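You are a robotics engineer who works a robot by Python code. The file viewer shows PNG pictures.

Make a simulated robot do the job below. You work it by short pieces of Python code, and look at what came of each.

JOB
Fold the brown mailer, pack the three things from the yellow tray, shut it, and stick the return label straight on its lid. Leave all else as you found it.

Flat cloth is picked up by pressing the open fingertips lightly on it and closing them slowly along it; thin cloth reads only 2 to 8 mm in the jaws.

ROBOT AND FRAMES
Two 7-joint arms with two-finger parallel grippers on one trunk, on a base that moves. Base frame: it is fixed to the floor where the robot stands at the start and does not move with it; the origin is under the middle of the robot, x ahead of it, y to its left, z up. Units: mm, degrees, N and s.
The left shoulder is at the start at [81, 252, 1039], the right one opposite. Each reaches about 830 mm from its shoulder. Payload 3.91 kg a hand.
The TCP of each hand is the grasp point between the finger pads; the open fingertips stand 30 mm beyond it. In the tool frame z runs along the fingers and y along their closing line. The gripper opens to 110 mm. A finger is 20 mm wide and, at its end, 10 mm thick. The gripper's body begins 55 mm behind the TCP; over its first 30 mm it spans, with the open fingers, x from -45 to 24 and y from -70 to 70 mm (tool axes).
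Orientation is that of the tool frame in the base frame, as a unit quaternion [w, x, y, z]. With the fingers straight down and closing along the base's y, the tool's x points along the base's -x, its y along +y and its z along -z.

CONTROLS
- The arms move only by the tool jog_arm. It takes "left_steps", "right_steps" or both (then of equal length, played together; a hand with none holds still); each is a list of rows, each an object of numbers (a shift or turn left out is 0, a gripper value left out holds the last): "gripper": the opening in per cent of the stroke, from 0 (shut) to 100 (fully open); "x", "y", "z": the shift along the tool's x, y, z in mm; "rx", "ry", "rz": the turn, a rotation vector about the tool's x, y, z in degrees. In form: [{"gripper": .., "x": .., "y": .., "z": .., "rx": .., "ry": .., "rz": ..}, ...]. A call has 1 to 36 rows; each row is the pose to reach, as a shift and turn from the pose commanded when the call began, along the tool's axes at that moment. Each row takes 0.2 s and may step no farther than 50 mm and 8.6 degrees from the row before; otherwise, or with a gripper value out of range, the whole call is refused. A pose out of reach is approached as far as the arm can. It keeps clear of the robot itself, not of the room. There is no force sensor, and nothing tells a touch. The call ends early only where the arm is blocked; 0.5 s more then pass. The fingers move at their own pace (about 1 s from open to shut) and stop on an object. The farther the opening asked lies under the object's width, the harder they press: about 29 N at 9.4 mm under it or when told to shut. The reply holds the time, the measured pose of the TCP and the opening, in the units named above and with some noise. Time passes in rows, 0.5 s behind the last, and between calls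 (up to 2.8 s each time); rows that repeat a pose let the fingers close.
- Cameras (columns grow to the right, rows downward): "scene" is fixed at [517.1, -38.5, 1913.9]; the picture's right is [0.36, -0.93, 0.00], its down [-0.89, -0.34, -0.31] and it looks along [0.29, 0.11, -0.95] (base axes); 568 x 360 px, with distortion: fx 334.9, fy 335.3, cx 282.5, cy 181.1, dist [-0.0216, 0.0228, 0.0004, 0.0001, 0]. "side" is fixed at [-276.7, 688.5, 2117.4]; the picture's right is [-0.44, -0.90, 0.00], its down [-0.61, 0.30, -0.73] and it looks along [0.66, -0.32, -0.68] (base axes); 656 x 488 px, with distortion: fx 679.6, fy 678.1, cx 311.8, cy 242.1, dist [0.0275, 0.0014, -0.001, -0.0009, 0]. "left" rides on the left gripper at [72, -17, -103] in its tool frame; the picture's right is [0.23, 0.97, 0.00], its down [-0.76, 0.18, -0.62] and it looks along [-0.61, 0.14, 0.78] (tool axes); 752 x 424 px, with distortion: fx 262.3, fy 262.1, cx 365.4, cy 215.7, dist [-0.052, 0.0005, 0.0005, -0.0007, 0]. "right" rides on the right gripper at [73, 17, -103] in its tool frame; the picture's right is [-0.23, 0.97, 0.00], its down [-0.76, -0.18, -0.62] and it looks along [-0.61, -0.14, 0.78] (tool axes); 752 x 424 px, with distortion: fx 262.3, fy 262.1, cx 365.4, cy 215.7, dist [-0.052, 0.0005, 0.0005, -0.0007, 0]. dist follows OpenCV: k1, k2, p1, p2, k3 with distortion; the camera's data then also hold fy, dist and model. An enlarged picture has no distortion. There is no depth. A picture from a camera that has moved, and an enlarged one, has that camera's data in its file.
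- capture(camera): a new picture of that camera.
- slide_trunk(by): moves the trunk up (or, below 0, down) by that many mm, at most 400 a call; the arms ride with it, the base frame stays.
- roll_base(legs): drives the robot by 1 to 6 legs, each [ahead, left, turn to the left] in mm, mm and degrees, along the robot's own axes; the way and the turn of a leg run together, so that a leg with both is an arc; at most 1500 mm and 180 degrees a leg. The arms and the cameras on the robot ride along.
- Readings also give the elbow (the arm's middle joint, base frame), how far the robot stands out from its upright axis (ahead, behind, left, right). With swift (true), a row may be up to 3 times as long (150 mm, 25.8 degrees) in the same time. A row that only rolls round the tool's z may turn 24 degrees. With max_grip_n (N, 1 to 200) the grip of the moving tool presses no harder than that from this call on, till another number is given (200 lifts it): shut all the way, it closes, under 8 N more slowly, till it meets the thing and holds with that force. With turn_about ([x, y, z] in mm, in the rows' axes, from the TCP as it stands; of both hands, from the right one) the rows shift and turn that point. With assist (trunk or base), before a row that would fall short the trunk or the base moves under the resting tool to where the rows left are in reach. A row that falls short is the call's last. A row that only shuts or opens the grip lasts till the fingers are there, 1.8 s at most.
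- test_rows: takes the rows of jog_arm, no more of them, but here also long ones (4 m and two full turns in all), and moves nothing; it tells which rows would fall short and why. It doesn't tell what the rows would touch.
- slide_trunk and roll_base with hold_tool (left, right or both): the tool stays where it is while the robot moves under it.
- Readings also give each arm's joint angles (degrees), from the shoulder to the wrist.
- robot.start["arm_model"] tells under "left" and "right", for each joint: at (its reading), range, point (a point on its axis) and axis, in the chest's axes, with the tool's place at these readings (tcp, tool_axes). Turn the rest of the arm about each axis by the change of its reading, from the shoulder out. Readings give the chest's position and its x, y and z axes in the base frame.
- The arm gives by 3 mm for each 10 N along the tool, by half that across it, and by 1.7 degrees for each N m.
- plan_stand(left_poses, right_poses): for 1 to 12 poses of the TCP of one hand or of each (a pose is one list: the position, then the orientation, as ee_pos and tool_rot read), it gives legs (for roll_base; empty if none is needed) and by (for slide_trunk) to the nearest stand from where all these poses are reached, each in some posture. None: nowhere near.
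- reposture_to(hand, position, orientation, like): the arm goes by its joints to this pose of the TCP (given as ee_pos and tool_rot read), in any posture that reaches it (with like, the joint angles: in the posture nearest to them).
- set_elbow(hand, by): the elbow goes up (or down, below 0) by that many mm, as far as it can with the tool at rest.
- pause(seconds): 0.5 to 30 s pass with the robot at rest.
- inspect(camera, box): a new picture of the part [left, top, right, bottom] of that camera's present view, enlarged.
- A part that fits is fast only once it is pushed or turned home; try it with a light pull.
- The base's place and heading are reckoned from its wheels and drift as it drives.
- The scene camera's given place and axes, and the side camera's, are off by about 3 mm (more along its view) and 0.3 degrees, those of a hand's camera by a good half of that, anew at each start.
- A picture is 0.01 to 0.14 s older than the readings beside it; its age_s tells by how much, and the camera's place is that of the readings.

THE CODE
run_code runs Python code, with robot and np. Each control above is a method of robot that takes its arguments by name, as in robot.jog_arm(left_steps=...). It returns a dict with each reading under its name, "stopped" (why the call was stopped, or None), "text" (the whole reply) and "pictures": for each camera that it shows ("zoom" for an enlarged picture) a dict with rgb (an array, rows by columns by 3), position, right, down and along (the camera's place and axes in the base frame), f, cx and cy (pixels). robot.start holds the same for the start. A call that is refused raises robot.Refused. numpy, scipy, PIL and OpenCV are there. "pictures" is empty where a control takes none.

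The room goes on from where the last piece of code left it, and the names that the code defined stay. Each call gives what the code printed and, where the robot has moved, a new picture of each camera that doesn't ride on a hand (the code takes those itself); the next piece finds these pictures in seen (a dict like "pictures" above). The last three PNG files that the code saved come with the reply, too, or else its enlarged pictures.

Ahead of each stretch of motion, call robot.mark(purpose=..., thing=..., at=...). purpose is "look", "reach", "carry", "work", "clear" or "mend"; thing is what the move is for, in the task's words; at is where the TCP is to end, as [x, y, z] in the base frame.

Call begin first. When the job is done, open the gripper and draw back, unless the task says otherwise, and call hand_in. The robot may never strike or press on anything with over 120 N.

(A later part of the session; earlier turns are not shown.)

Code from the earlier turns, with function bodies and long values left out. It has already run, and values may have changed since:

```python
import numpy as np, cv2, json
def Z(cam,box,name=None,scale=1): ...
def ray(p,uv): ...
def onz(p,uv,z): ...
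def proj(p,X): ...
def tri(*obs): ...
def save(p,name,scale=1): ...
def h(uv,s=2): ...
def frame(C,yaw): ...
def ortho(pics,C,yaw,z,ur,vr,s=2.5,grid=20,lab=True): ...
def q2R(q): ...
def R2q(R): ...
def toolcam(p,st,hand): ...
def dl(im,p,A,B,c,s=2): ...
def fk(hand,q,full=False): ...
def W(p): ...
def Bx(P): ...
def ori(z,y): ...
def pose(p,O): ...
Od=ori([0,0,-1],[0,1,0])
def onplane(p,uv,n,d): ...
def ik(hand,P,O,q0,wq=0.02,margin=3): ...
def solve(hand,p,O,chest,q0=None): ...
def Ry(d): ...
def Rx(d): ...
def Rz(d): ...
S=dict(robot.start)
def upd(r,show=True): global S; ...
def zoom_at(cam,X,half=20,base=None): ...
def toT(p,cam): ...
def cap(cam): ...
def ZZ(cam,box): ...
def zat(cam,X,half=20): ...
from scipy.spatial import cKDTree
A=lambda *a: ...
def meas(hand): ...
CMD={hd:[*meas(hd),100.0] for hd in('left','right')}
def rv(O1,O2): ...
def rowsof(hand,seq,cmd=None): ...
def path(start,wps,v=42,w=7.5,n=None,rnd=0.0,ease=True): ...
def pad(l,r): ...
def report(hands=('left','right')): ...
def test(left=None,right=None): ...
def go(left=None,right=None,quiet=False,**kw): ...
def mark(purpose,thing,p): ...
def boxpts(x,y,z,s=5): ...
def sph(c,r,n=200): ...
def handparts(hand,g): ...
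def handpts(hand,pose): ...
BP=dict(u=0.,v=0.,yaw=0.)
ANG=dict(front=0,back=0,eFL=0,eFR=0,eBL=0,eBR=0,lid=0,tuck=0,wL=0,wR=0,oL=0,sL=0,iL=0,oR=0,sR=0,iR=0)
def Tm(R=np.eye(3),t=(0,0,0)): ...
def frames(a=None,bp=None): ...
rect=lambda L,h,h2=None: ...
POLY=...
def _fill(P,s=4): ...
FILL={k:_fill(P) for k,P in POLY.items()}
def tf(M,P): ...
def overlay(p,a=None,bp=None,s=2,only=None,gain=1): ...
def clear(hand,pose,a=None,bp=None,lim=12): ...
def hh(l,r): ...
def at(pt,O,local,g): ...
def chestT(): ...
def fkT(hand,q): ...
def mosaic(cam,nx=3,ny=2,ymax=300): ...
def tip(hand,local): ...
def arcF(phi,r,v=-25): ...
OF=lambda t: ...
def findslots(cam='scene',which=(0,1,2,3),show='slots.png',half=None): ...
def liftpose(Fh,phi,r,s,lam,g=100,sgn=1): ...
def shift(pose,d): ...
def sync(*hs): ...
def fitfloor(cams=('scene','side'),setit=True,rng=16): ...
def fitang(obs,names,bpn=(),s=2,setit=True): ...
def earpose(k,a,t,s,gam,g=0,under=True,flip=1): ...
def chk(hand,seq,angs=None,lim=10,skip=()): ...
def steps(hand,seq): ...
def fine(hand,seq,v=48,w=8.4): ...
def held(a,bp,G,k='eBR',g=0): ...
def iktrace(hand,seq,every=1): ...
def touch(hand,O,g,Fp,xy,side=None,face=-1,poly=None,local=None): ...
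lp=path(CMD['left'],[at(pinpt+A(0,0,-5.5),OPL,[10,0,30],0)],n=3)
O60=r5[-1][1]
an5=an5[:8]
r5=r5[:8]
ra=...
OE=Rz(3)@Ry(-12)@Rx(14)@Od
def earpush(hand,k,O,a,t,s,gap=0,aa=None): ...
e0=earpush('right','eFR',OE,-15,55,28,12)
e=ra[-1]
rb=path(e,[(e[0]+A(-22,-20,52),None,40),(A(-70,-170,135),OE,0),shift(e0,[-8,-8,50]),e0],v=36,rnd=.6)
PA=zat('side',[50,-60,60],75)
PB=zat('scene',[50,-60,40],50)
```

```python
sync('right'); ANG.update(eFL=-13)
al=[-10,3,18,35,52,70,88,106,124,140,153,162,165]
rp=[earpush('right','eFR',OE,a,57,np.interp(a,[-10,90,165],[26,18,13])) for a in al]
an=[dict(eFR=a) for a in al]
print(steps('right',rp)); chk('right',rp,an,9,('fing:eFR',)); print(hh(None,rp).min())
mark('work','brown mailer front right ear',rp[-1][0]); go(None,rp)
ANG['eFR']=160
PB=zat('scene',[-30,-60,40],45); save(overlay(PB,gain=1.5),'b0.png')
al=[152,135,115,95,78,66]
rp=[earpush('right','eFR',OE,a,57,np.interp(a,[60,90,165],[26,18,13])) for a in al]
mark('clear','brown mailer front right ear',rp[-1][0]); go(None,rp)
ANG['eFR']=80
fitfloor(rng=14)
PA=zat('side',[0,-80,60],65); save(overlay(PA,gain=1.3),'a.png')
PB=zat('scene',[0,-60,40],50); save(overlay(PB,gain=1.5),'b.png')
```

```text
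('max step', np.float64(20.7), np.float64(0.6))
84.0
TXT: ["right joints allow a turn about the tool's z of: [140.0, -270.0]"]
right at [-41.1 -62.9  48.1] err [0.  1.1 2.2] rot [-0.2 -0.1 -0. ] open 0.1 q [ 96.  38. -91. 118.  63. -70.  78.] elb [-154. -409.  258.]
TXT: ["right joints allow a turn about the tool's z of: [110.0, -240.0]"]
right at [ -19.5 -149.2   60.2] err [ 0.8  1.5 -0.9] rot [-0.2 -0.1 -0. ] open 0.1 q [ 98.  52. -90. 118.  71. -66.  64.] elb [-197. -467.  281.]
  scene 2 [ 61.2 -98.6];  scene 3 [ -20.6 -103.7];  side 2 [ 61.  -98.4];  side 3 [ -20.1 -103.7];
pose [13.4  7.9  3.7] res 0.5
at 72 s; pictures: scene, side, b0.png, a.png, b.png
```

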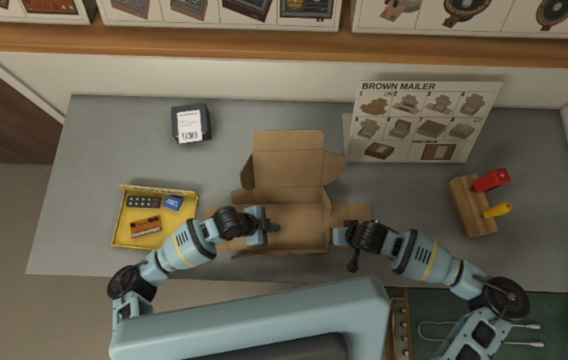

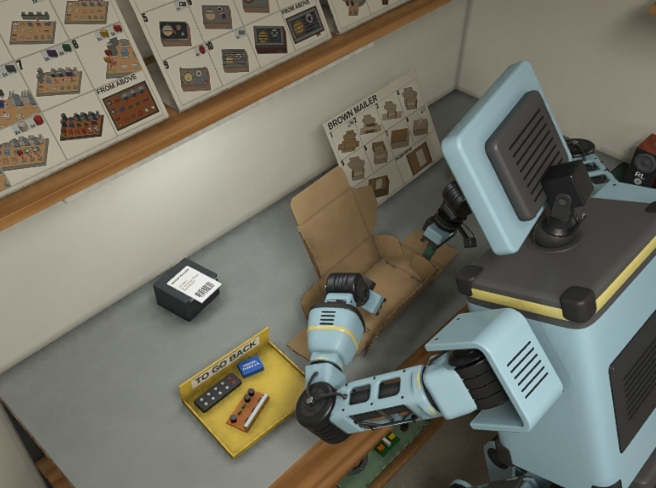

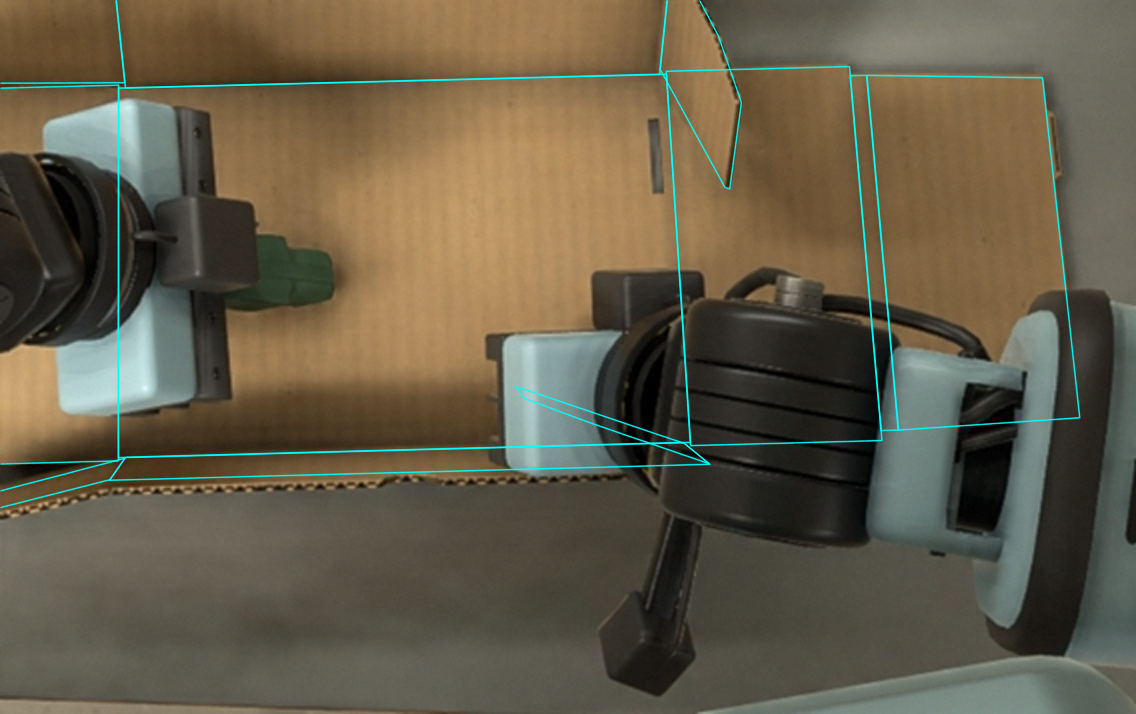

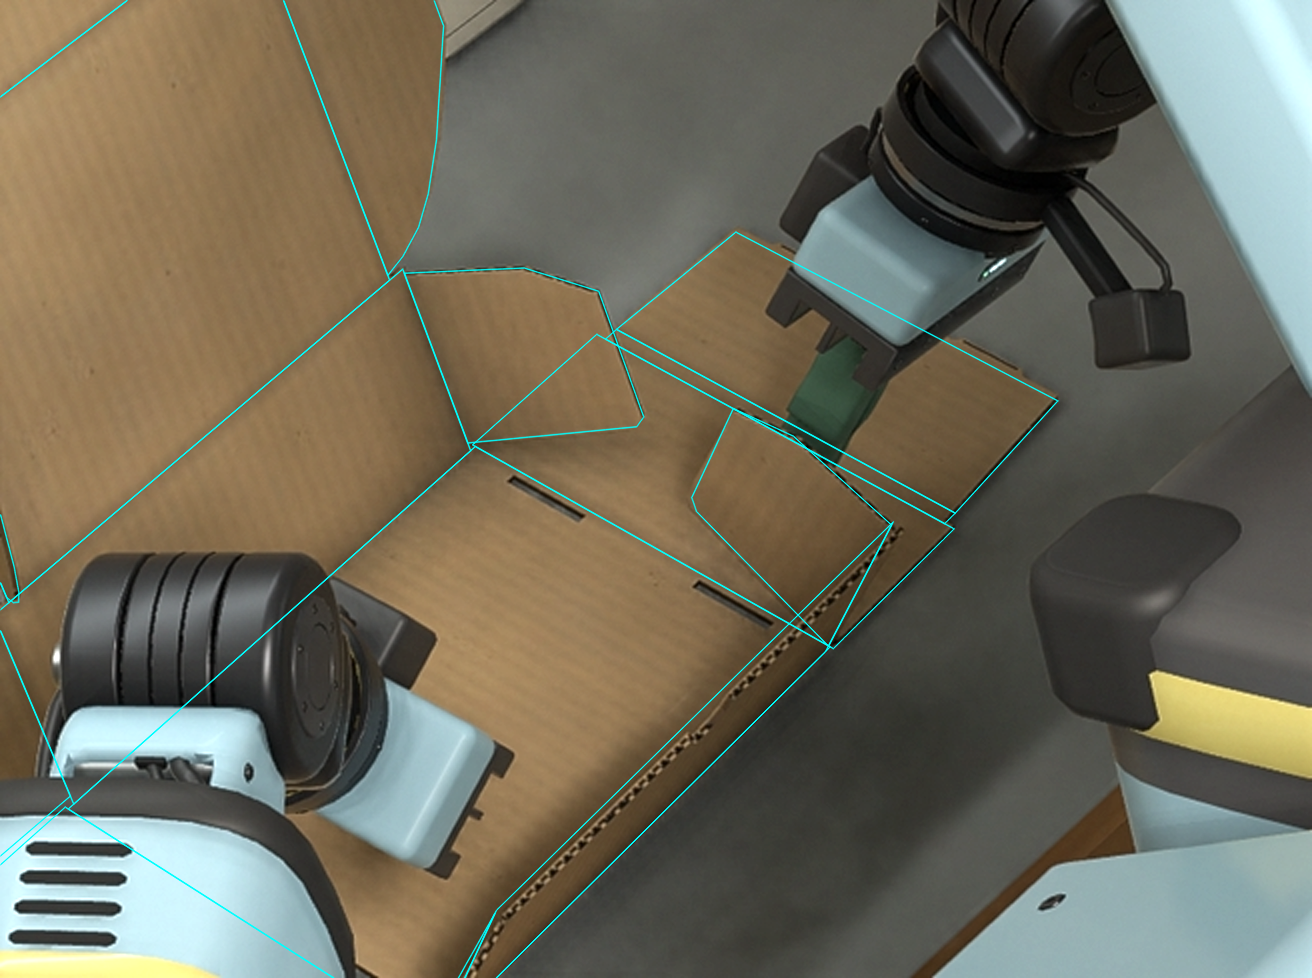

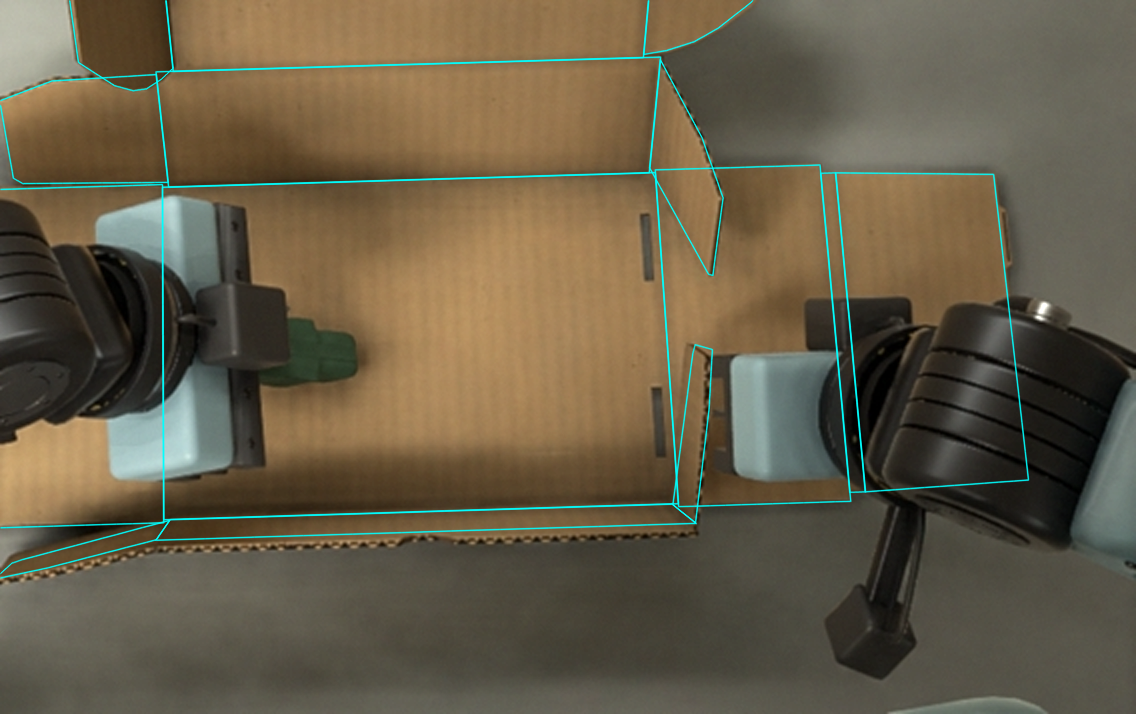

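```python
fitang([(PA,(898,528),'front',(76.7,112.7)),(PA,(503,916),'front',(76.7,-112.7)),(PB,(697,533),'front',(76.7,112.7)),(PB,(690,346),'eFR',(72,-7)),(PB,(711,351),'eFR',(72,-59)),(PA,(733,409),'eFR',(72,-59))],['front','eFR'])
sync('right')
def eargrip(k,a,t,s,gam,g):
    x=earpose(k,a,t,s,gam,0)
    if x[1][0,0]>0: x=earpose(k,a,t,s,gam,0,flip=-1)
    return (x[0],x[1],g)
f0=ANG['front']; b0=ANG['back']
g0=eargrip('eFR',{},52,45,85,28); up=eargrip('eFR',{},55,82,85,28)
ra=path(CMD['right'],[(CMD['right'][0]+A(0,-2,52),None,10),up,g0],v=30,rnd=.5)+[(g0[0],g0[1],0)]
rb=[eargrip('eFR',dict(front=t,eFR=np.interp(t,[f0,90],[ANG['eFR'],88])),52,45,85,0) for t in (78,84,89,91)]
rb+=[(rb[-1][0],rb[-1][1],25)]
h0=eargrip('eBR',{},55,42,62,28); hup=eargrip('eBR',{},76,82,62,28)
rc=path(rb[-1],[(rb[-1][0]+A(0,0,45),None,28),hup,h0],v=30,rnd=.5)+[(h0[0],h0[1],0)]
rd=[eargrip('eBR',dict(back=t,eBR=np.interp(t,[b0,90],[ANG['eBR'],88])),55,42,62,0) for t in (66,72,78,84,89,91)]
rd+=[(rd[-1][0],rd[-1][1],25)]
al=ra+rb+rc+rd; print(len(al),steps('right',al)); chk('right',ra,None,6); chk('right',rc,[dict(front=79)]*30,6); print(hh(None,al).min()); test(None,al)
print(clear('left',CMD['left'],dict(front=91,back=91),lim=25))
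```

```text
{'front': 75.4, 'eFR': 81.6} res mm [ 0.4 -0.5 -0.1 -0.1 -0.5 -1.5  0.5 -0.7 -1.2  1.2  1.   0.3]
29 ('max step', np.float64(26.7), np.float64(6.8))
   7 {'fing:eFR': 0.2}
   0 {'fing:eFR': 5.8}
   8 {'fing:eBR': 0.3}
123.0
test: every row is in reach
{'fing:floor': 1.1, 'fing:table': -3.0, 'body:front': 9.7, 'body:eFL': 9.8, 'body:wL': 0.8}
at 72 s; pictures: scene, side
```

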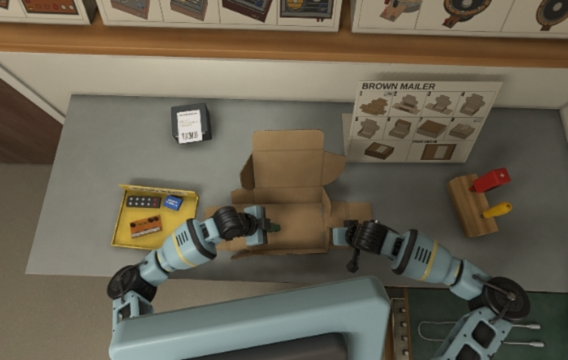

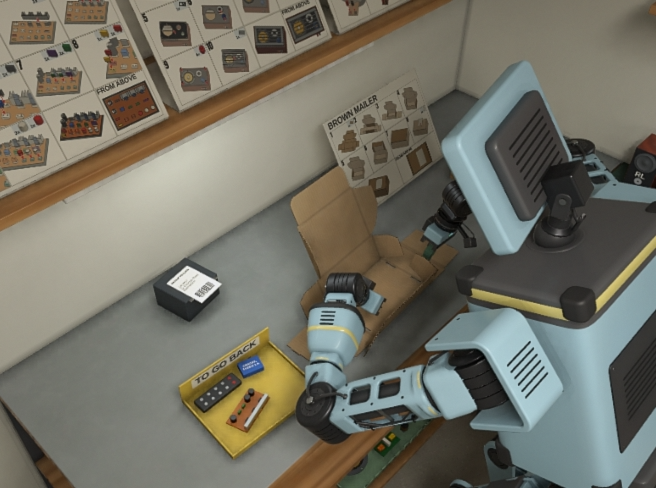

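```python
def armpts(hand,pose,q0=None):
    q,n,pts=solve(hand,pose[0],pose[1],chestT(),q0); wr,el=pts[5],pts[3]; d=(el-wr)/np.linalg.norm(el-wr)
    return np.vstack([sph(wr+d*t,r,120) for t,r in((50,45),(85,60),(125,62),(165,55),(220,42),(300,58))]),q,n
def boxcloud(a=None,bp=None,skip=()):
    F=frames(a,bp); return np.vstack([tf(F[k],FILL[k]) for k in POLY if k not in skip])
def sidepose(hand,sd,phi,psi,r,g,lam,xA=None):
    """inner finger's tip on the inner wall's outer face; tool leaning outward by lam, camera toward the robot"""
    a={'o'+sd:phi,'s'+sd:psi/2,'i'+sd:psi/2}; F=frames(a)['i'+sd]; F0=frames({'o'+sd:0})['o'+sd]; l=np.radians(lam); sg=-1 if sd=='R' else 1
    O=F0[:3,:3]@ori([-np.sin(l),0,-np.cos(l)],sg*A(np.cos(l),0,-np.sin(l)))
    return touch(hand,O,g,F,(r,0),side=-sg,poly=POLY['i'+sd],local=[0,-sg*(g*.55+4),30]),a
roll=[sidepose('right','R',*x) for x in((30,40,60,70,12),(60,40,60,70,12),(88,45,60,70,12),(90,80,60,72,12),(90,110,58,66,10),(90,140,58,45,6),(90,175,58,14,0))]
RH=cKDTree(np.vstack([np.vstack(handpts('right',x)) for x,a in roll]))
BC=cKDTree(np.vstack([boxcloud(dict(front=f,back=b,eBR=90,eFR=90),skip=('floor','oL','sL','iL')) for f,b in((75,75),(91,91))]+[tf(frames(a)['iR'],FILL['iR']) for x,a in roll]))
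res=[]
for az in(0,15,30,45,60):
  for tl in(20,28,36):
    for ro in(-40,-20,0,20,40,70):
      O=Rz(4+az)@Rx(-tl)@ori([0,0,-1],[1,0,0])@Rz(ro)
      for u,v in((2,51),(-10,40),(10,35),(0,25)):
        x=at([u,v,0],O,[0,0,30],0); P=np.vstack(handpts('left',x))[::3]
        res.append((min(BC.query(P)[0].min(),RH.query(P)[0].min()),az,tl,ro,u,v,x))
res.sort(key=lambda r:-r[0])
for r in res[:14]:
    P,q,n=armpts('left',r[-1]); print(np.round(r[0],1),r[1:6],'arm',BC.query(P)[0].min().round(1),q.round())
```

```text
25.6 (45, 20, -40, 10, 35) arm 42.2 [ 69.  18. -61. 104.  41. -91.  67.]
22.3 (30, 20, -40, 10, 35) arm 31.0 [ 69.  19. -59. 103.  47. -89.  49.]
21.1 (45, 20, -40, 2, 51) arm 48.7 [ 71.  22. -65. 108.  44. -89.  69.]
17.9 (45, 20, -40, 0, 25) arm 47.4 [ 71.  18. -65. 105.  42. -90.  70.]
17.7 (45, 28, -40, 10, 35) arm 46.1 [ 65.  21. -60. 109.  35. -84.  67.]
17.3 (30, 20, -40, 0, 25) arm 38.6 [ 70.  18. -62. 104.  47. -88.  52.]
17.0 (60, 20, -20, 10, 35) arm 47.4 [ 72.  17. -66. 105.  38. -93.  65.]
16.7 (15, 20, -40, 0, 25) arm 23.8 [ 70.  18. -60. 101.  53. -87.  35.]
16.1 (60, 20, -40, 10, 35) arm 47.7 [ 70.  16. -64. 105.  37. -94.  84.]
15.1 (30, 20, -40, 2, 51) arm 37.2 [ 70.  23. -61. 106.  49. -87.  51.]
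12.6 (30, 20, -40, -10, 40) arm 45.9 [ 72.  23. -65. 107.  49. -86.  55.]
12.6 (30, 28, -40, 2, 51) arm 49.6 [ 60.  23. -52. 110.  42. -84.  45.]
12.2 (45, 20, -20, 10, 35) arm 40.6 [ 72.  19. -64. 104.  43. -89.  49.]
12.2 (15, 20, -40, -10, 40) arm 31.4 [ 72.  23. -63. 104.  55. -85.  37.]
at 72 s; pictures: none, as the robot has not moved
```

```python
res=[]
for az in(60,70,80,90):
  for tl in(8,12,16,20):
      O=Rz(4+az)@Rx(-tl)@ori([0,0,-1],[1,0,0])
      for u in(5,15,25,35):
       for v in(25,35,45,55):
        x=at([u,v,0],O,[10,0,30],0); P=np.vstack(handpts('left',x))[::3]
        res.append((min(BC.query(P)[0].min(),RH.query(P)[0].min()),BC.query(P)[0].min().round(),RH.query(P)[0].min().round(),az,tl,u,v,x))
res.sort(key=lambda r:-r[0])
for r in res[:8]:
    P,q,n=armpts('left',r[-1]); print(r[1:7],'arm',BC.query(P)[0].min().round(1),q.round())
print([ (x[0].round(),) for x,a in roll])
```

```text
(np.float64(33.0), np.float64(41.0), 90, 8, 5, 55) arm 80.5 [-63. 144.  71. 102.  76. -71.  93.]
(np.float64(31.0), np.float64(39.0), 80, 8, 5, 55) arm 80.1 [-63. 144.  71. 102.  76. -69.  82.]
(np.float64(30.0), np.float64(38.0), 70, 8, 5, 55) arm 79.9 [-63. 144.  71. 102.  76. -68.  72.]
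(np.float64(30.0), np.float64(41.0), 80, 12, 5, 55) arm 77.5 [-63. 144.  70. 105.  70. -69.  87.]
(np.float64(29.0), np.float64(41.0), 90, 12, 5, 55) arm 78.1 [-63. 144.  71. 105.  70. -71.  97.]
(np.float64(29.0), np.float64(40.0), 90, 8, 15, 55) arm 82.1 [-63. 144.  71. 100.  76. -70.  91.]
(np.float64(28.0), np.float64(40.0), 90, 12, 15, 55) arm 79.6 [-63. 144.  71. 103.  71. -71.  95.]
(np.float64(28.0), np.float64(40.0), 70, 12, 15, 55) arm 78.3 [-63. 144.  70. 103.  72. -66.  74.]
[(array([  30., -255.,  117.]),), (array([  26., -191.,  154.]),), (array([  21., -118.,  150.]),), (array([ 20., -93., 114.]),), (array([ 20., -91.,  86.]),), (array([ 20., -92.,  64.]),), (array([  20., -102.,   49.]),)]
at 72 s; pictures: none, as the robot has not moved
```

```python
sync('right')
OPL2=Rz(84)@Rx(-14)@ori([0,0,-1],[1,0,0]); PINL=A(8,55,0)
x1=at(PINL+A(0,0,14),OPL2,[10,0,30],0); c=CMD['left']
mid=at(A(4,50,30),Rz(35)@Rx(-16)@ori([0,0,-1],[1,0,0]),[10,0,30],0)
lp=path(c,[(c[0]+A(0,0,16),None,0),mid,x1],v=15,w=8,rnd=.5)+[at(PINL+A(0,0,2),OPL2,[10,0,30],0),at(PINL+A(0,0,-6),OPL2,[10,0,30],0)]
h0=eargrip('eBR',{},55,42,62,28); hup=eargrip('eBR',{},76,84,62,28)
rc=path(CMD['right'],[(CMD['right'][0]+A(10,-4,50),None,15),hup,h0],rnd=.5,n=len(lp)-2)
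print(len(lp),steps('left',lp),steps('right',rc)); chk('left',lp,None,12); chk('right',rc,None,6); print(hh(lp,rc).min()); test(lp,rc)
```

```text
16 ('max step', np.float64(12.0), np.float64(7.4)) ('max step', np.float64(16.3), np.float64(2.9))
   0 {'fing:floor': 2.8, 'fing:table': 3.9}
   14 {'fing:floor': 3.4, 'fing:table': 4.5}
   15 {'fing:floor': 1.0, 'fing:table': -3.5}
93.0
test: every row is in reach
at 72 s; pictures: scene, side
```

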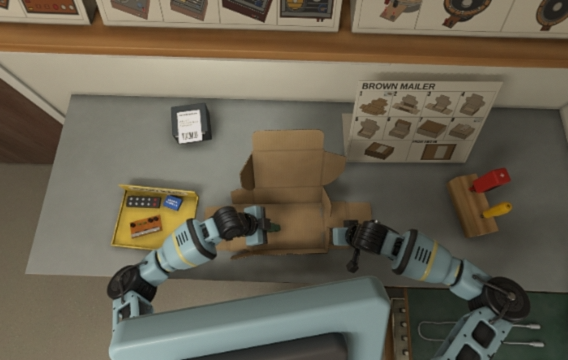

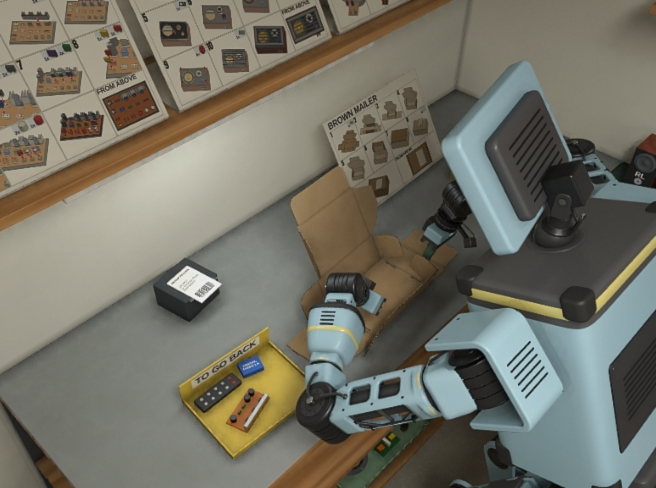

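```python
mark('reach','brown mailer back right ear',rc[-1][0]); go(lp,rc)
fitfloor(rng=12)
rd=[(h0[0],h0[1],0)]+[eargrip('eBR',dict(back=t,eBR=np.interp(t,[b0,90],[ANG['eBR'],88])),55,42,62,0) for t in (66,72,78,84,89,91.5)]
mark('work','brown mailer back wall',rd[-1][0]); go(None,rd)
save(overlay(zat('side',[50,-60,60],75),dict(back=91,eBR=88),gain=1.3),'a0.png')
e=rd[-1]; re=[(e[0],e[1],30)]+path((e[0],e[1],30),[(e[0]-e[1][:,2]*25+A(0,0,32),None,40)],v=25)
mark('clear','brown mailer back wall',re[-1][0]); go(None,re)
ANG.update(back=72,eBR=75)
PA=zat('side',[50,-60,60],75); save(overlay(PA,gain=1.3),'a.png')
PB=zat('scene',[50,-30,40],55); save(overlay(PB,gain=1.5),'b.png')
```

```text
TXT: ["left joints allow a turn about the tool's z of: [260.0, -150.0]", "right joints allow a turn about the tool's z of: [130.0, -200.0]"]
left at [10.8 54.9 30.9] err [0.4 0.2 5.4] rot [-0.3 -0.3 -0.1] open 0.0 q [  73.   14.  -64.   99.   38. -101.   61.] elb [-154.  331.  140.]
right at [  70.9 -120.7   91.7] err [-1.   0.2  1.4] rot [ 0.1  0.2 -0. ] open 29.8 q [105.  32. -88.  86.  88. -82.  36.] elb [-127. -375.  303.]
  scene 3 [ -20.7 -103.4];  side 3 [ -20.4 -103.2];too few slots
TXT: ["right joints allow a turn about the tool's z of: [170.0, -280.0]"]
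right at [  26.8 -105.2   67.3] err [0.2 1.4 1.9] rot [0.2 0.3 0.3] open 1.9 q [101.  38. -96. 117.  46. -76.  80.] elb [-147. -409.  281.]
TXT: ["right joints allow a turn about the tool's z of: [140.0, -280.0]"]
right at [  14.7 -107.7  120.3] err [0.3 0.1 1.1] rot [0.1 0.6 0.1] open 44.3 q [106.  40. -93. 122.  53. -81.  80.] elb [-147. -417.  308.]
at 80 s; pictures: scene, side, a0.png, a.png, b.png
```

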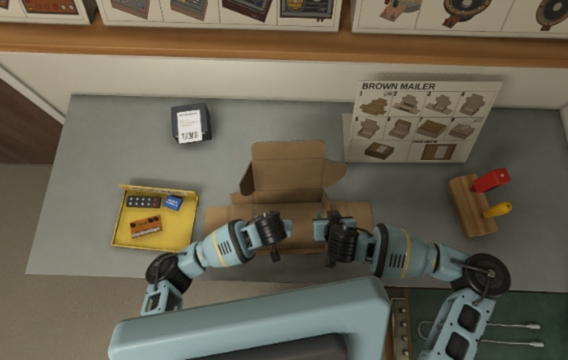

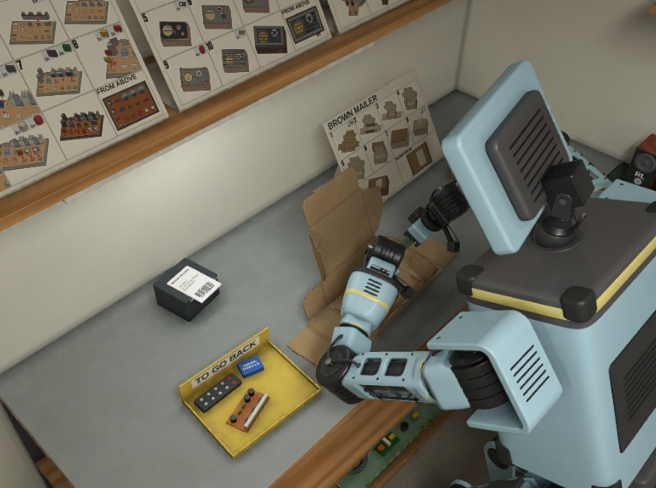

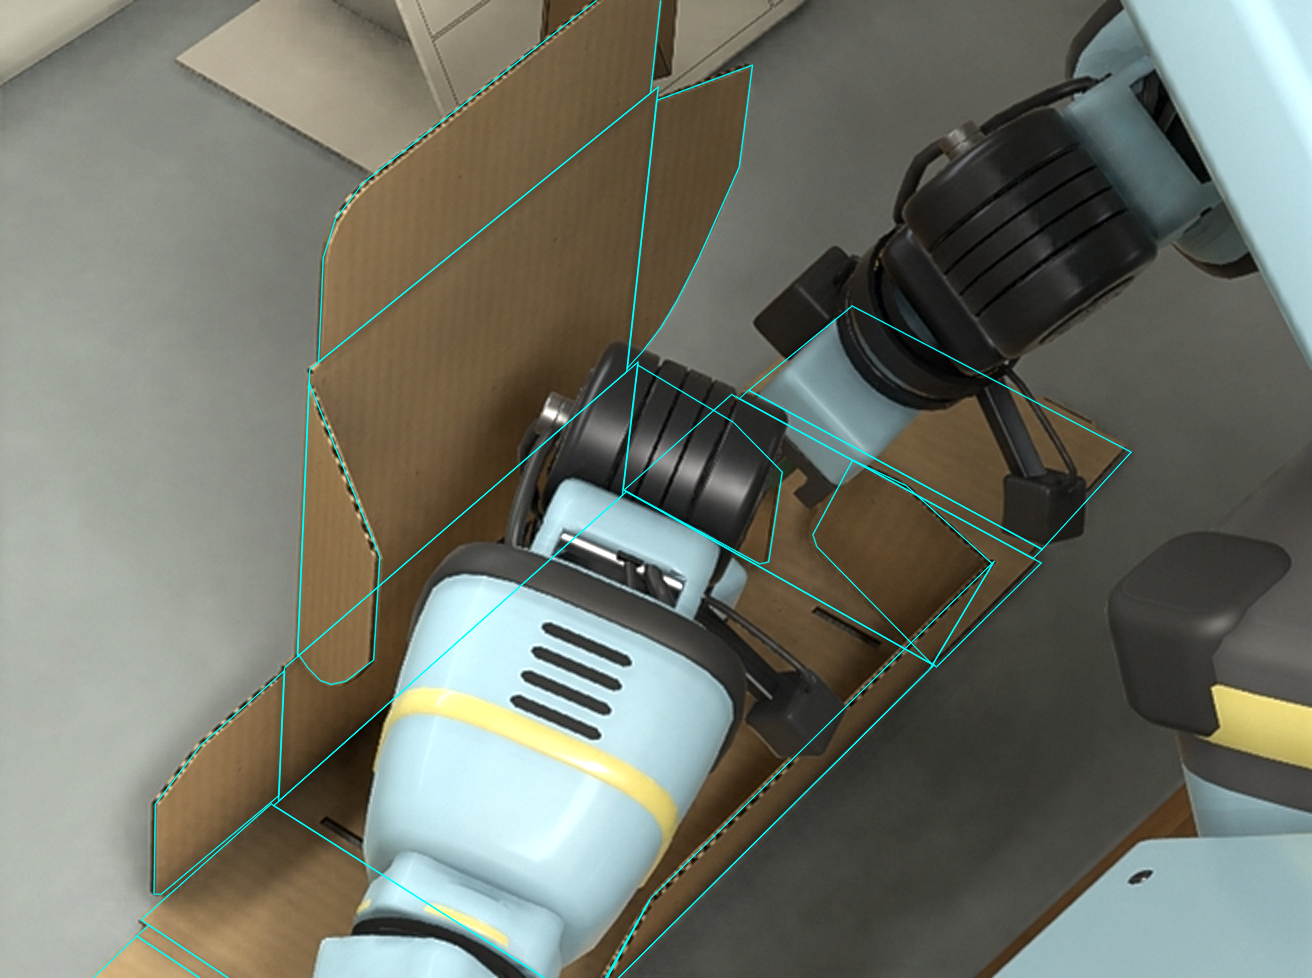

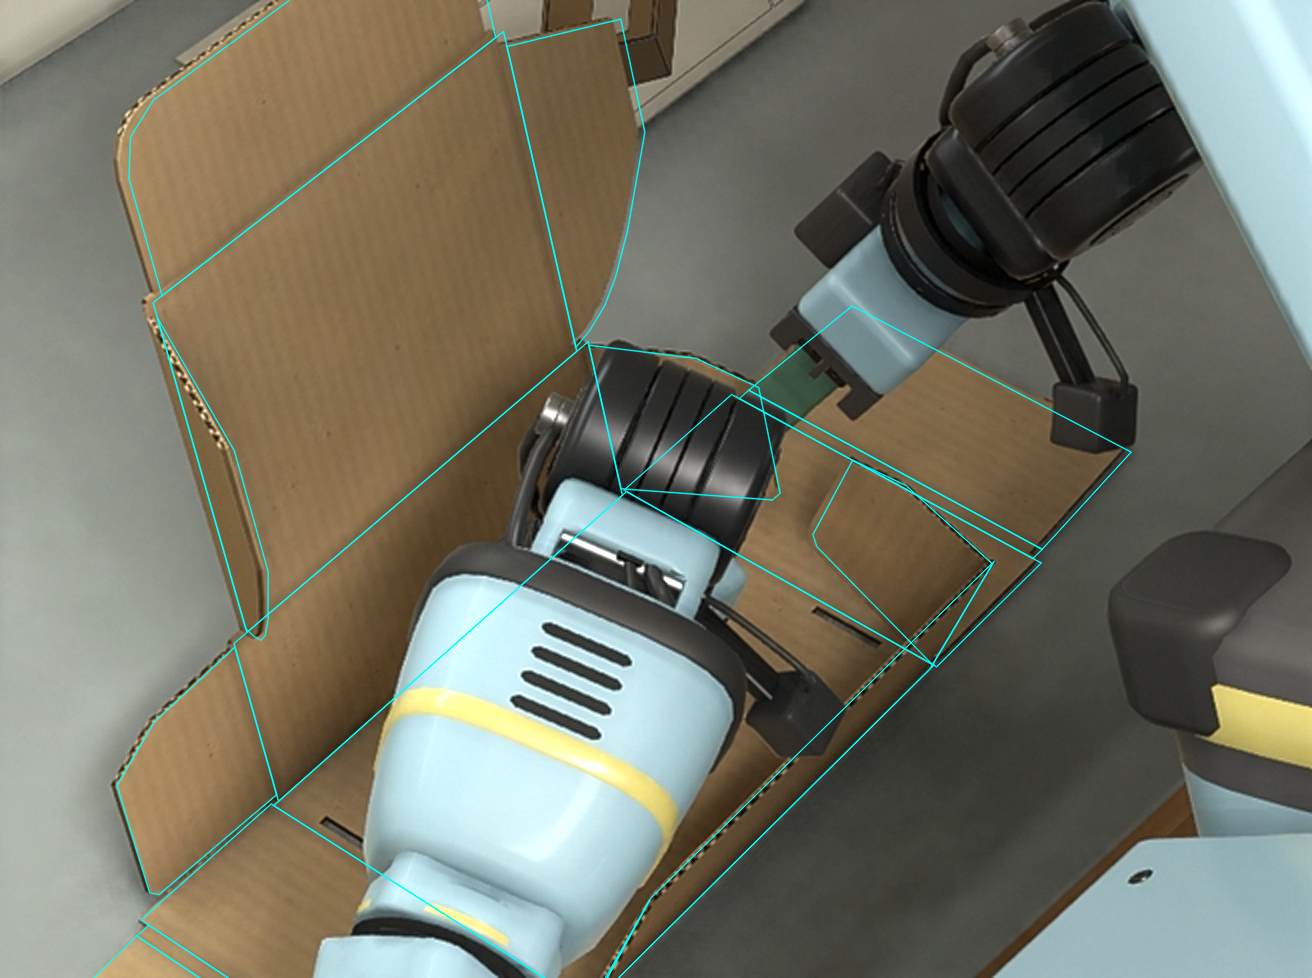

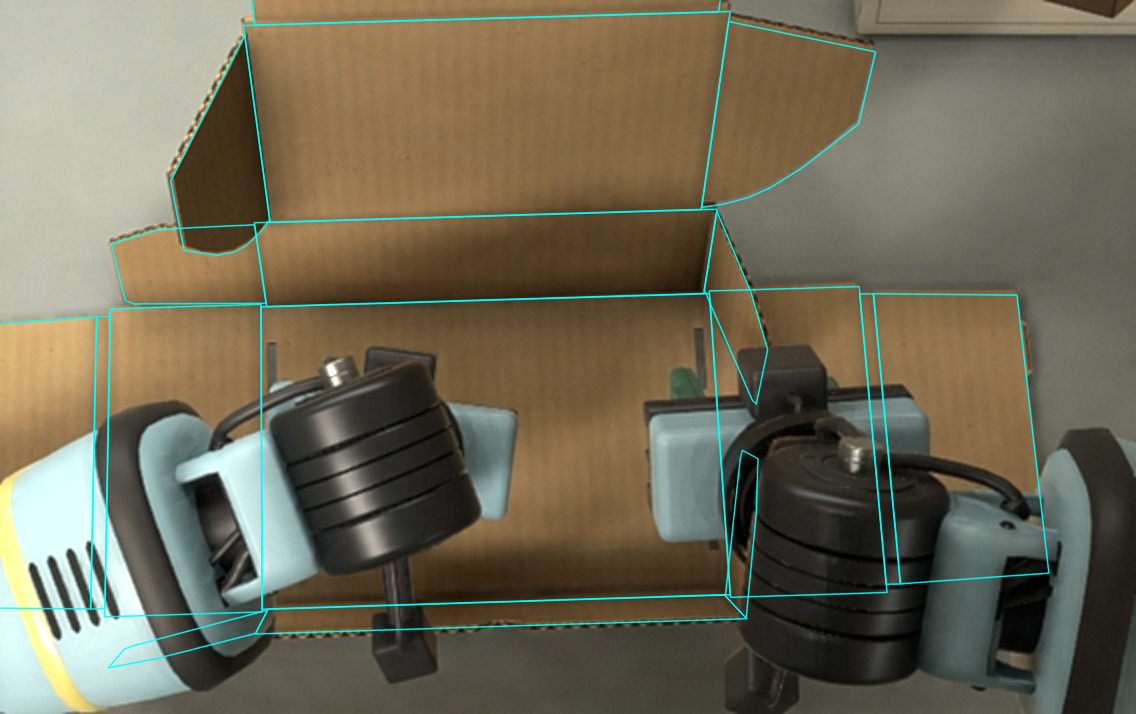

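```python
ANG.update(back=71,front=74,eBR=76)
fitfloor(rng=12)
def sideA(sd,phi,psi,r,lam,g,dz=0):
    """outer finger's pad tip edge on the inner wall's underside, r from the top crease"""
    a={'o'+sd:phi,'s'+sd:psi/2,'i'+sd:psi/2}; F=frames(a)['i'+sd]; F0=frames({'o'+sd:0})['o'+sd]; l=np.radians(lam); sg=-1 if sd=='R' else 1
    O=F0[:3,:3]@ori([-np.sin(l),0,-np.cos(l)],sg*A(np.cos(l),0,-np.sin(l)))
    return at(tf(F,[r,0,-1.25])+A(0,0,dz),O,[0,sg*g*.55,30],g),a
sync('right')
x=sideA('R',0,0,80,3,68,6)[0]
rp=path(CMD['right'],[(CMD['right'][0]+A(5,-75,-5),None,60),shift(x,[0,0,35]),x],v=36,rnd=.8)
chk('right',rp,None,12); test(None,rp)
mark('reach','brown mailer right side wall',x[0]); go(None,rp)
sync('right')
rp=[sideA('R',0,0,78,3,68,0)[0],sideA('R',0,0,77.5,3,68,-2.3)[0]]; go(None,rp)
LAR=lambda g:[0,-g*.55,30]
print(tip('right',LAR(68)),tf(frames()['iR'],[74,0,0]))
save(zat('right',tip('right',LAR(68)),45),'r.png',1.2)
```

```text
side 3 [ -18.9 -103.3];too few slots
   8 {'fing:oR': 9.5, 'fing:sR': 9.1, 'fing:iR': 7.7, 'fing:table': 5.5}
test: every row is in reach
TXT: ["right joints allow a turn about the tool's z of: [120.0, -210.0]"]
right at [  29.9 -235.5   36.5] err [0.9 0.4 1.1] rot [ 0.1 -0.3 -0.1] open 74.2 q [102.  49. -95.  98.  82. -76.  46.] elb [-185. -455.  295.]
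TXT: ["right joints allow a turn about the tool's z of: [120.0, -210.0]"]
right at [  28.  -233.3   29.2] err [-0.8  0.2  2.1] rot [ 0.3 -0.5 -0.1] open 74.2 q [101.  48. -95.  98.  82. -75.  46.] elb [-188. -452.  292.]
[  30.6 -269.1   -2.5] [  30.9 -265.7   -1.2]
at 83 s; pictures: scene, side, r.png
```

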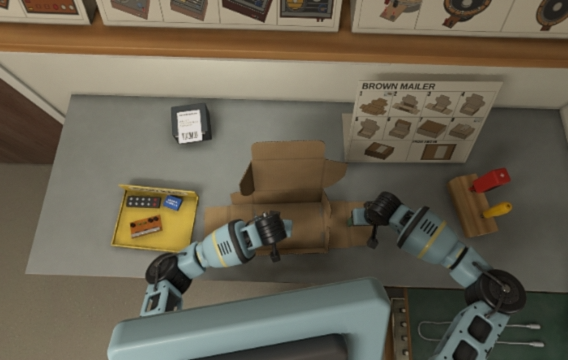

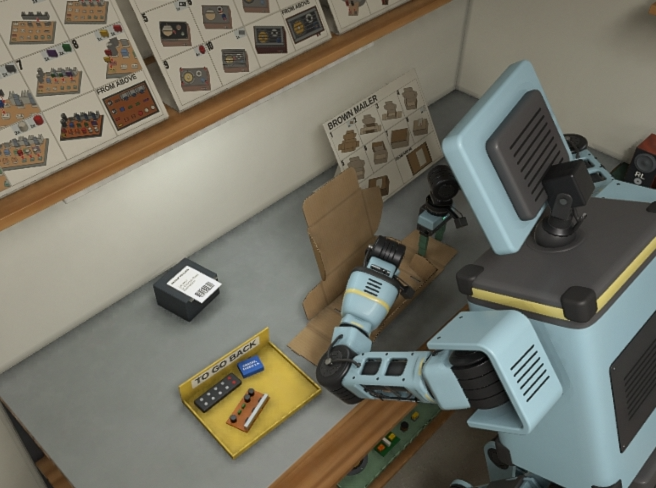

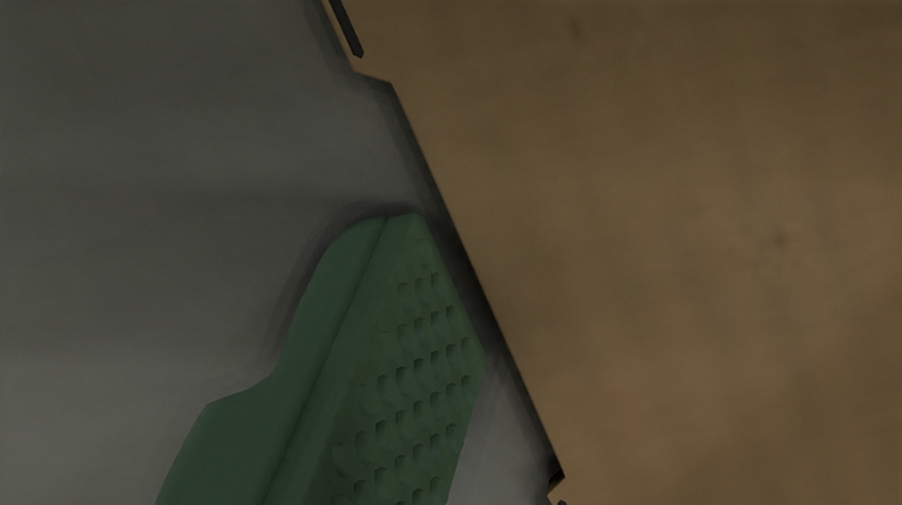

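```python
rp=[sideA('R',0,0,73,3,68,-1.4)[0],sideA('R',0,0,69.5,3,68,-1.2)[0],sideA('R',0,0,69.5,3,68,-1.0)[0]]
L=[sideA('R',*x) for x in((.3,1.5,69.5,3,68),(1.5,5,69.5,3,68),(4,11,69.5,3,68),(9,17,69.5,5,68),(16,22,69.5,9,68),(24,25,70,14,68),(32,28,70,19,68))]
rp+=[x for x,a in L]; print(steps('right',rp)); chk('right',[x for x,a in L],[a for x,a in L],15,('fing:iR',))
mark('work','brown mailer right side wall',rp[-1][0]); go(None,rp); report(['left'])
ANG.update(L[-1][1])
PR=cap('right'); save(overlay(PR,gain=1.3),'r.png')
PA=zat('side',[20,-170,50],60); save(overlay(PA,gain=1.4),'a.png')
save(overlay(cap('left'),gain=1.3),'l.png')
```

```text
('max step', np.float64(26.2), np.float64(5.0))
   0 {'fing:oR': 5.2, 'fing:sR': 5.3, 'fing:table': 2.2}
   1 {'fing:oR': 11.1, 'fing:sR': 11.0, 'fing:table': 9.9}
TXT: ["right joints allow a turn about the tool's z of: [130.0, -210.0]"]
right at [  26.5 -188.4  146.2] err [0.6 0.  0.8] rot [ 0.3 -0.1 -0. ] open 74.5 q [108.  51. -85. 102.  99. -78.  45.] elb [-191. -467.  322.]
left at [11.5 53.6 30.6] err [ 1.1 -1.1  5.1] rot [-0.4 -0.3 -0.1] open 0.0 q [  73.   14.  -64.  100.   38. -101.   61.] elb [-156.  330.  139.]
at 86 s; pictures: scene, side, r.png, a.png, l.png
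```

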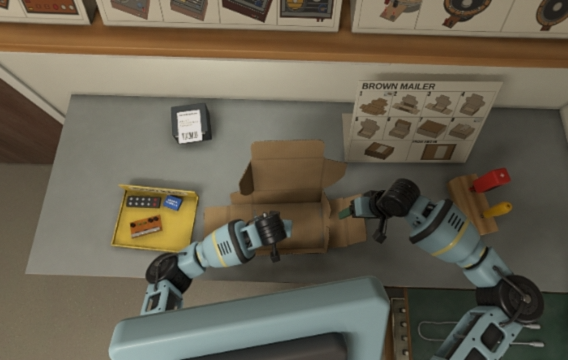

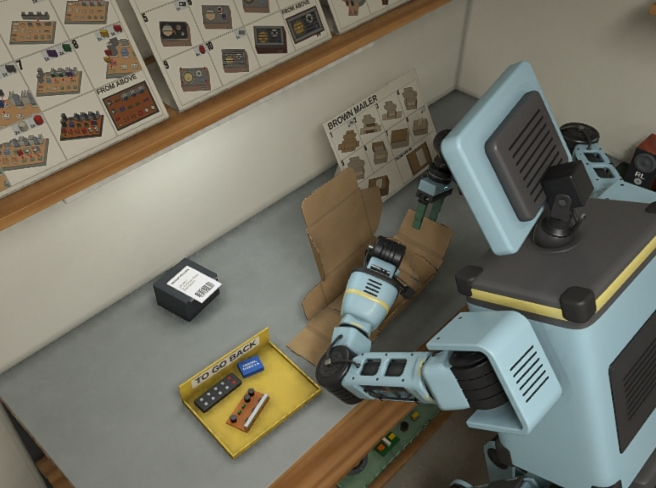

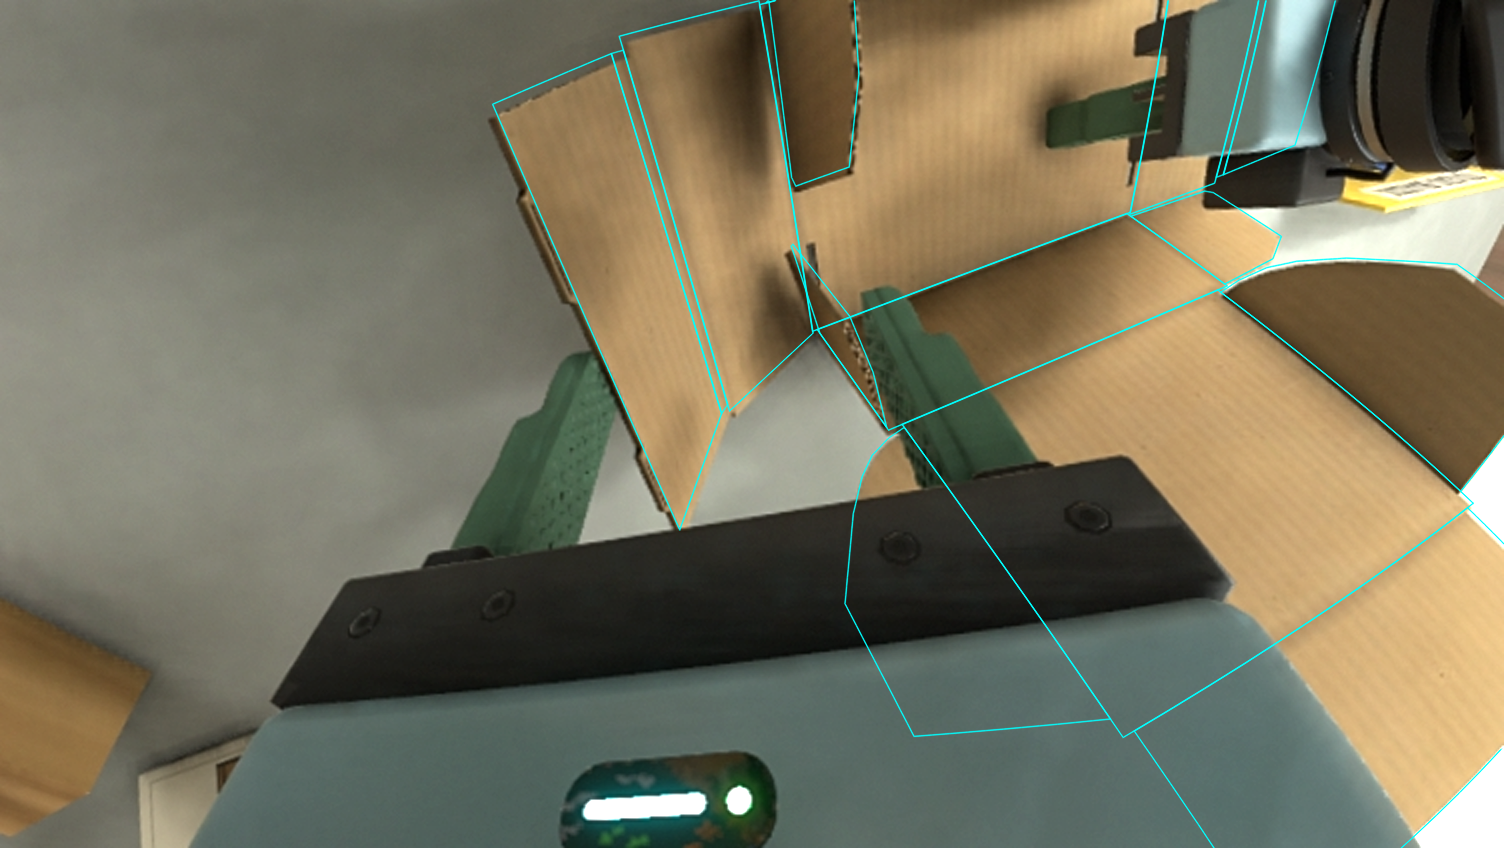

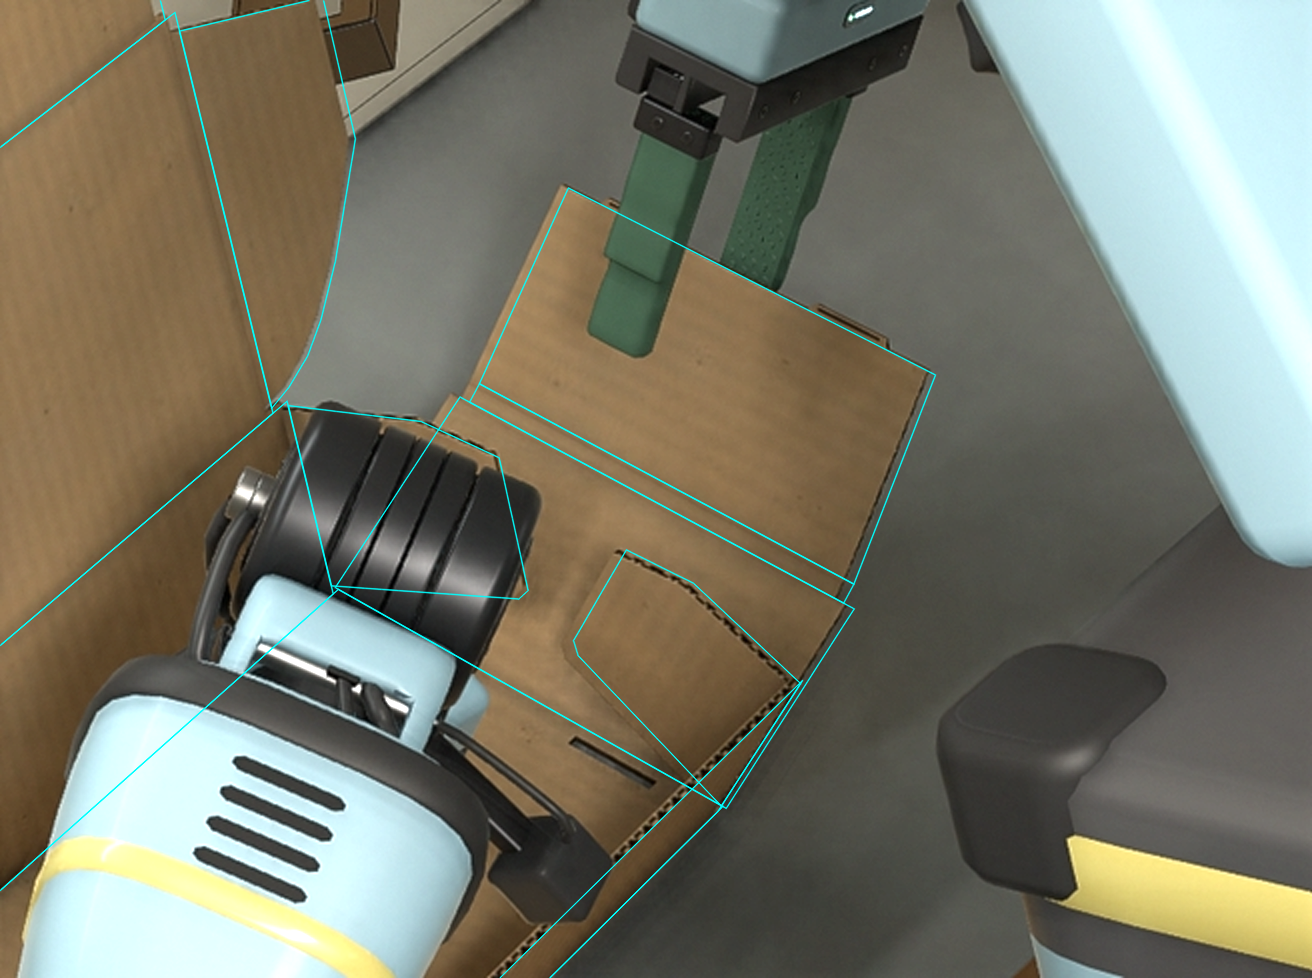

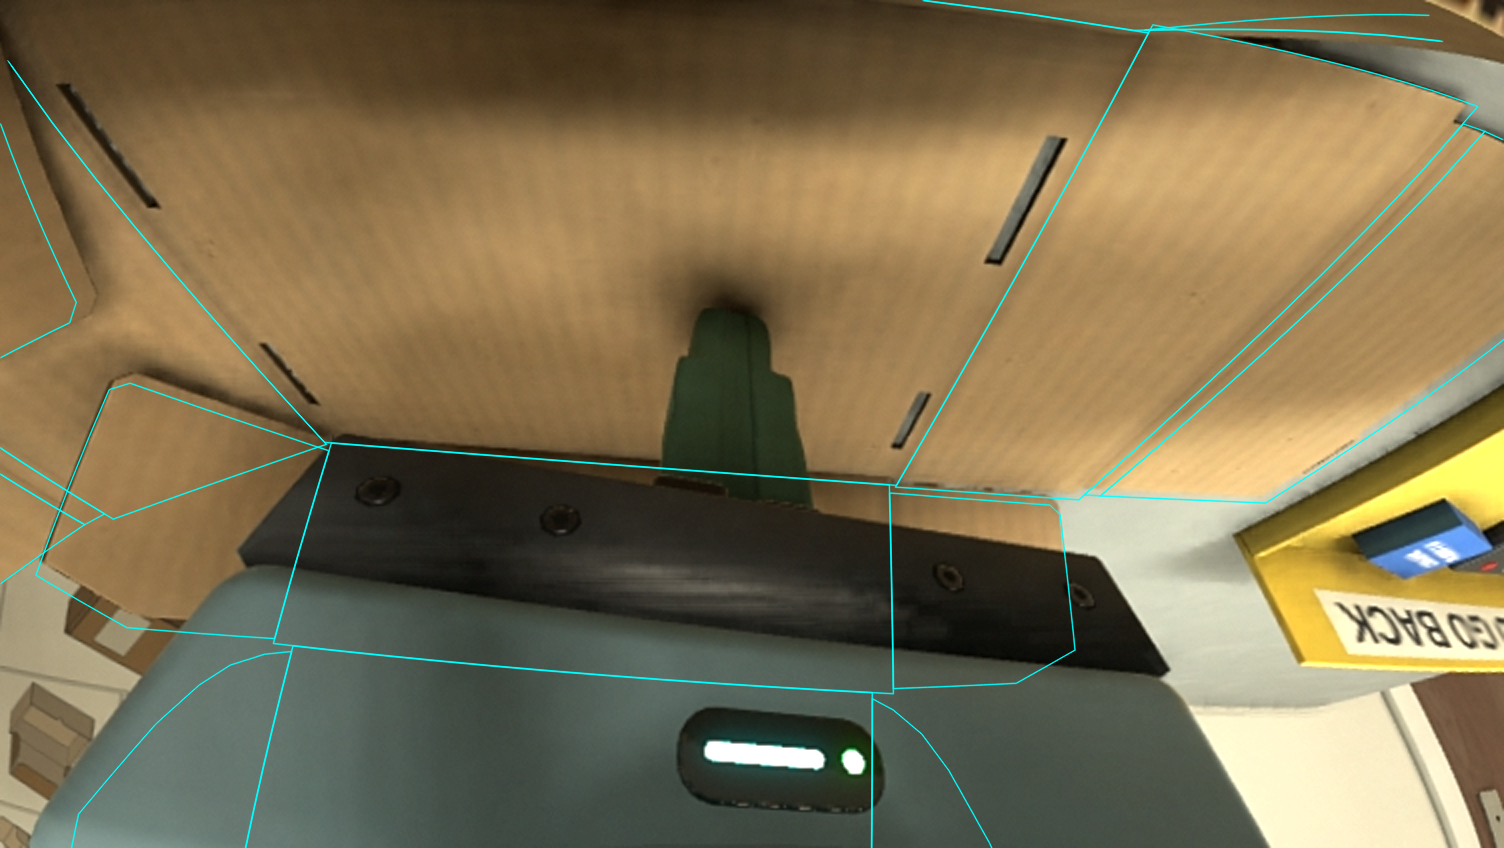

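```python
BP.update(u=14.2,v=8.3,yaw=4.3); fitfloor(('scene','side'),rng=10,setit=False)
L=[sideA('R',*x) for x in((38,29,65,23,66),(46,30,57,26,62),(55,32,53,28,58),(64,36,52,30,52),(73,41,52,30,46),(81,47,52,30,40),(87,54,52,30,35),(90,60,52,30,32),(91,63,52,30,32))]
rp=[x for x,a in L]; print(steps('right',rp)); chk('right',rp,[a for x,a in L],15,('fing:iR',)); print(hh(None,rp).min())
mark('work','brown mailer right side wall',rp[-1][0]); go(None,rp); report(['left'])
ANG.update(L[-1][1]); ANG.update(eBR=90,eFR=90)
PR=cap('right'); save(overlay(PR,gain=1.3),'r.png')
PA=zat('side',[20,-100,80],55); save(overlay(PA,gain=1.4),'a.png')
PB=zat('scene',[20,-80,60],45); save(overlay(PB,gain=1.5),'b.png')
```

```text
scene 2 [ 62.4 -96.5];  scene 3 [ -19.9 -102. ];  side 3 [ -19.5 -101.8];
pose [14.   9.7  3.7] res 0.8
('max step', np.float64(22.1), np.float64(4.1))
20.0
TXT: ["right joints allow a turn about the tool's z of: [120.0, -220.0]"]
right at [ 19.6 -54.3 141.9] err [0.6 1.3 1.1] rot [-0.2 -0.2 -0.2] open 35.5 q [104.  38. -84. 101. 100. -66.  54.] elb [-144. -408.  302.]
left at [11.5 53.6 30.6] err [ 1.1 -1.1  5.1] rot [-0.4 -0.3 -0.1] open 0.0 q [  73.   14.  -64.   99.   38. -101.   61.] elb [-159.  331.  142.]
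at 88 s; pictures: scene, side, r.png, a.png, b.png
```

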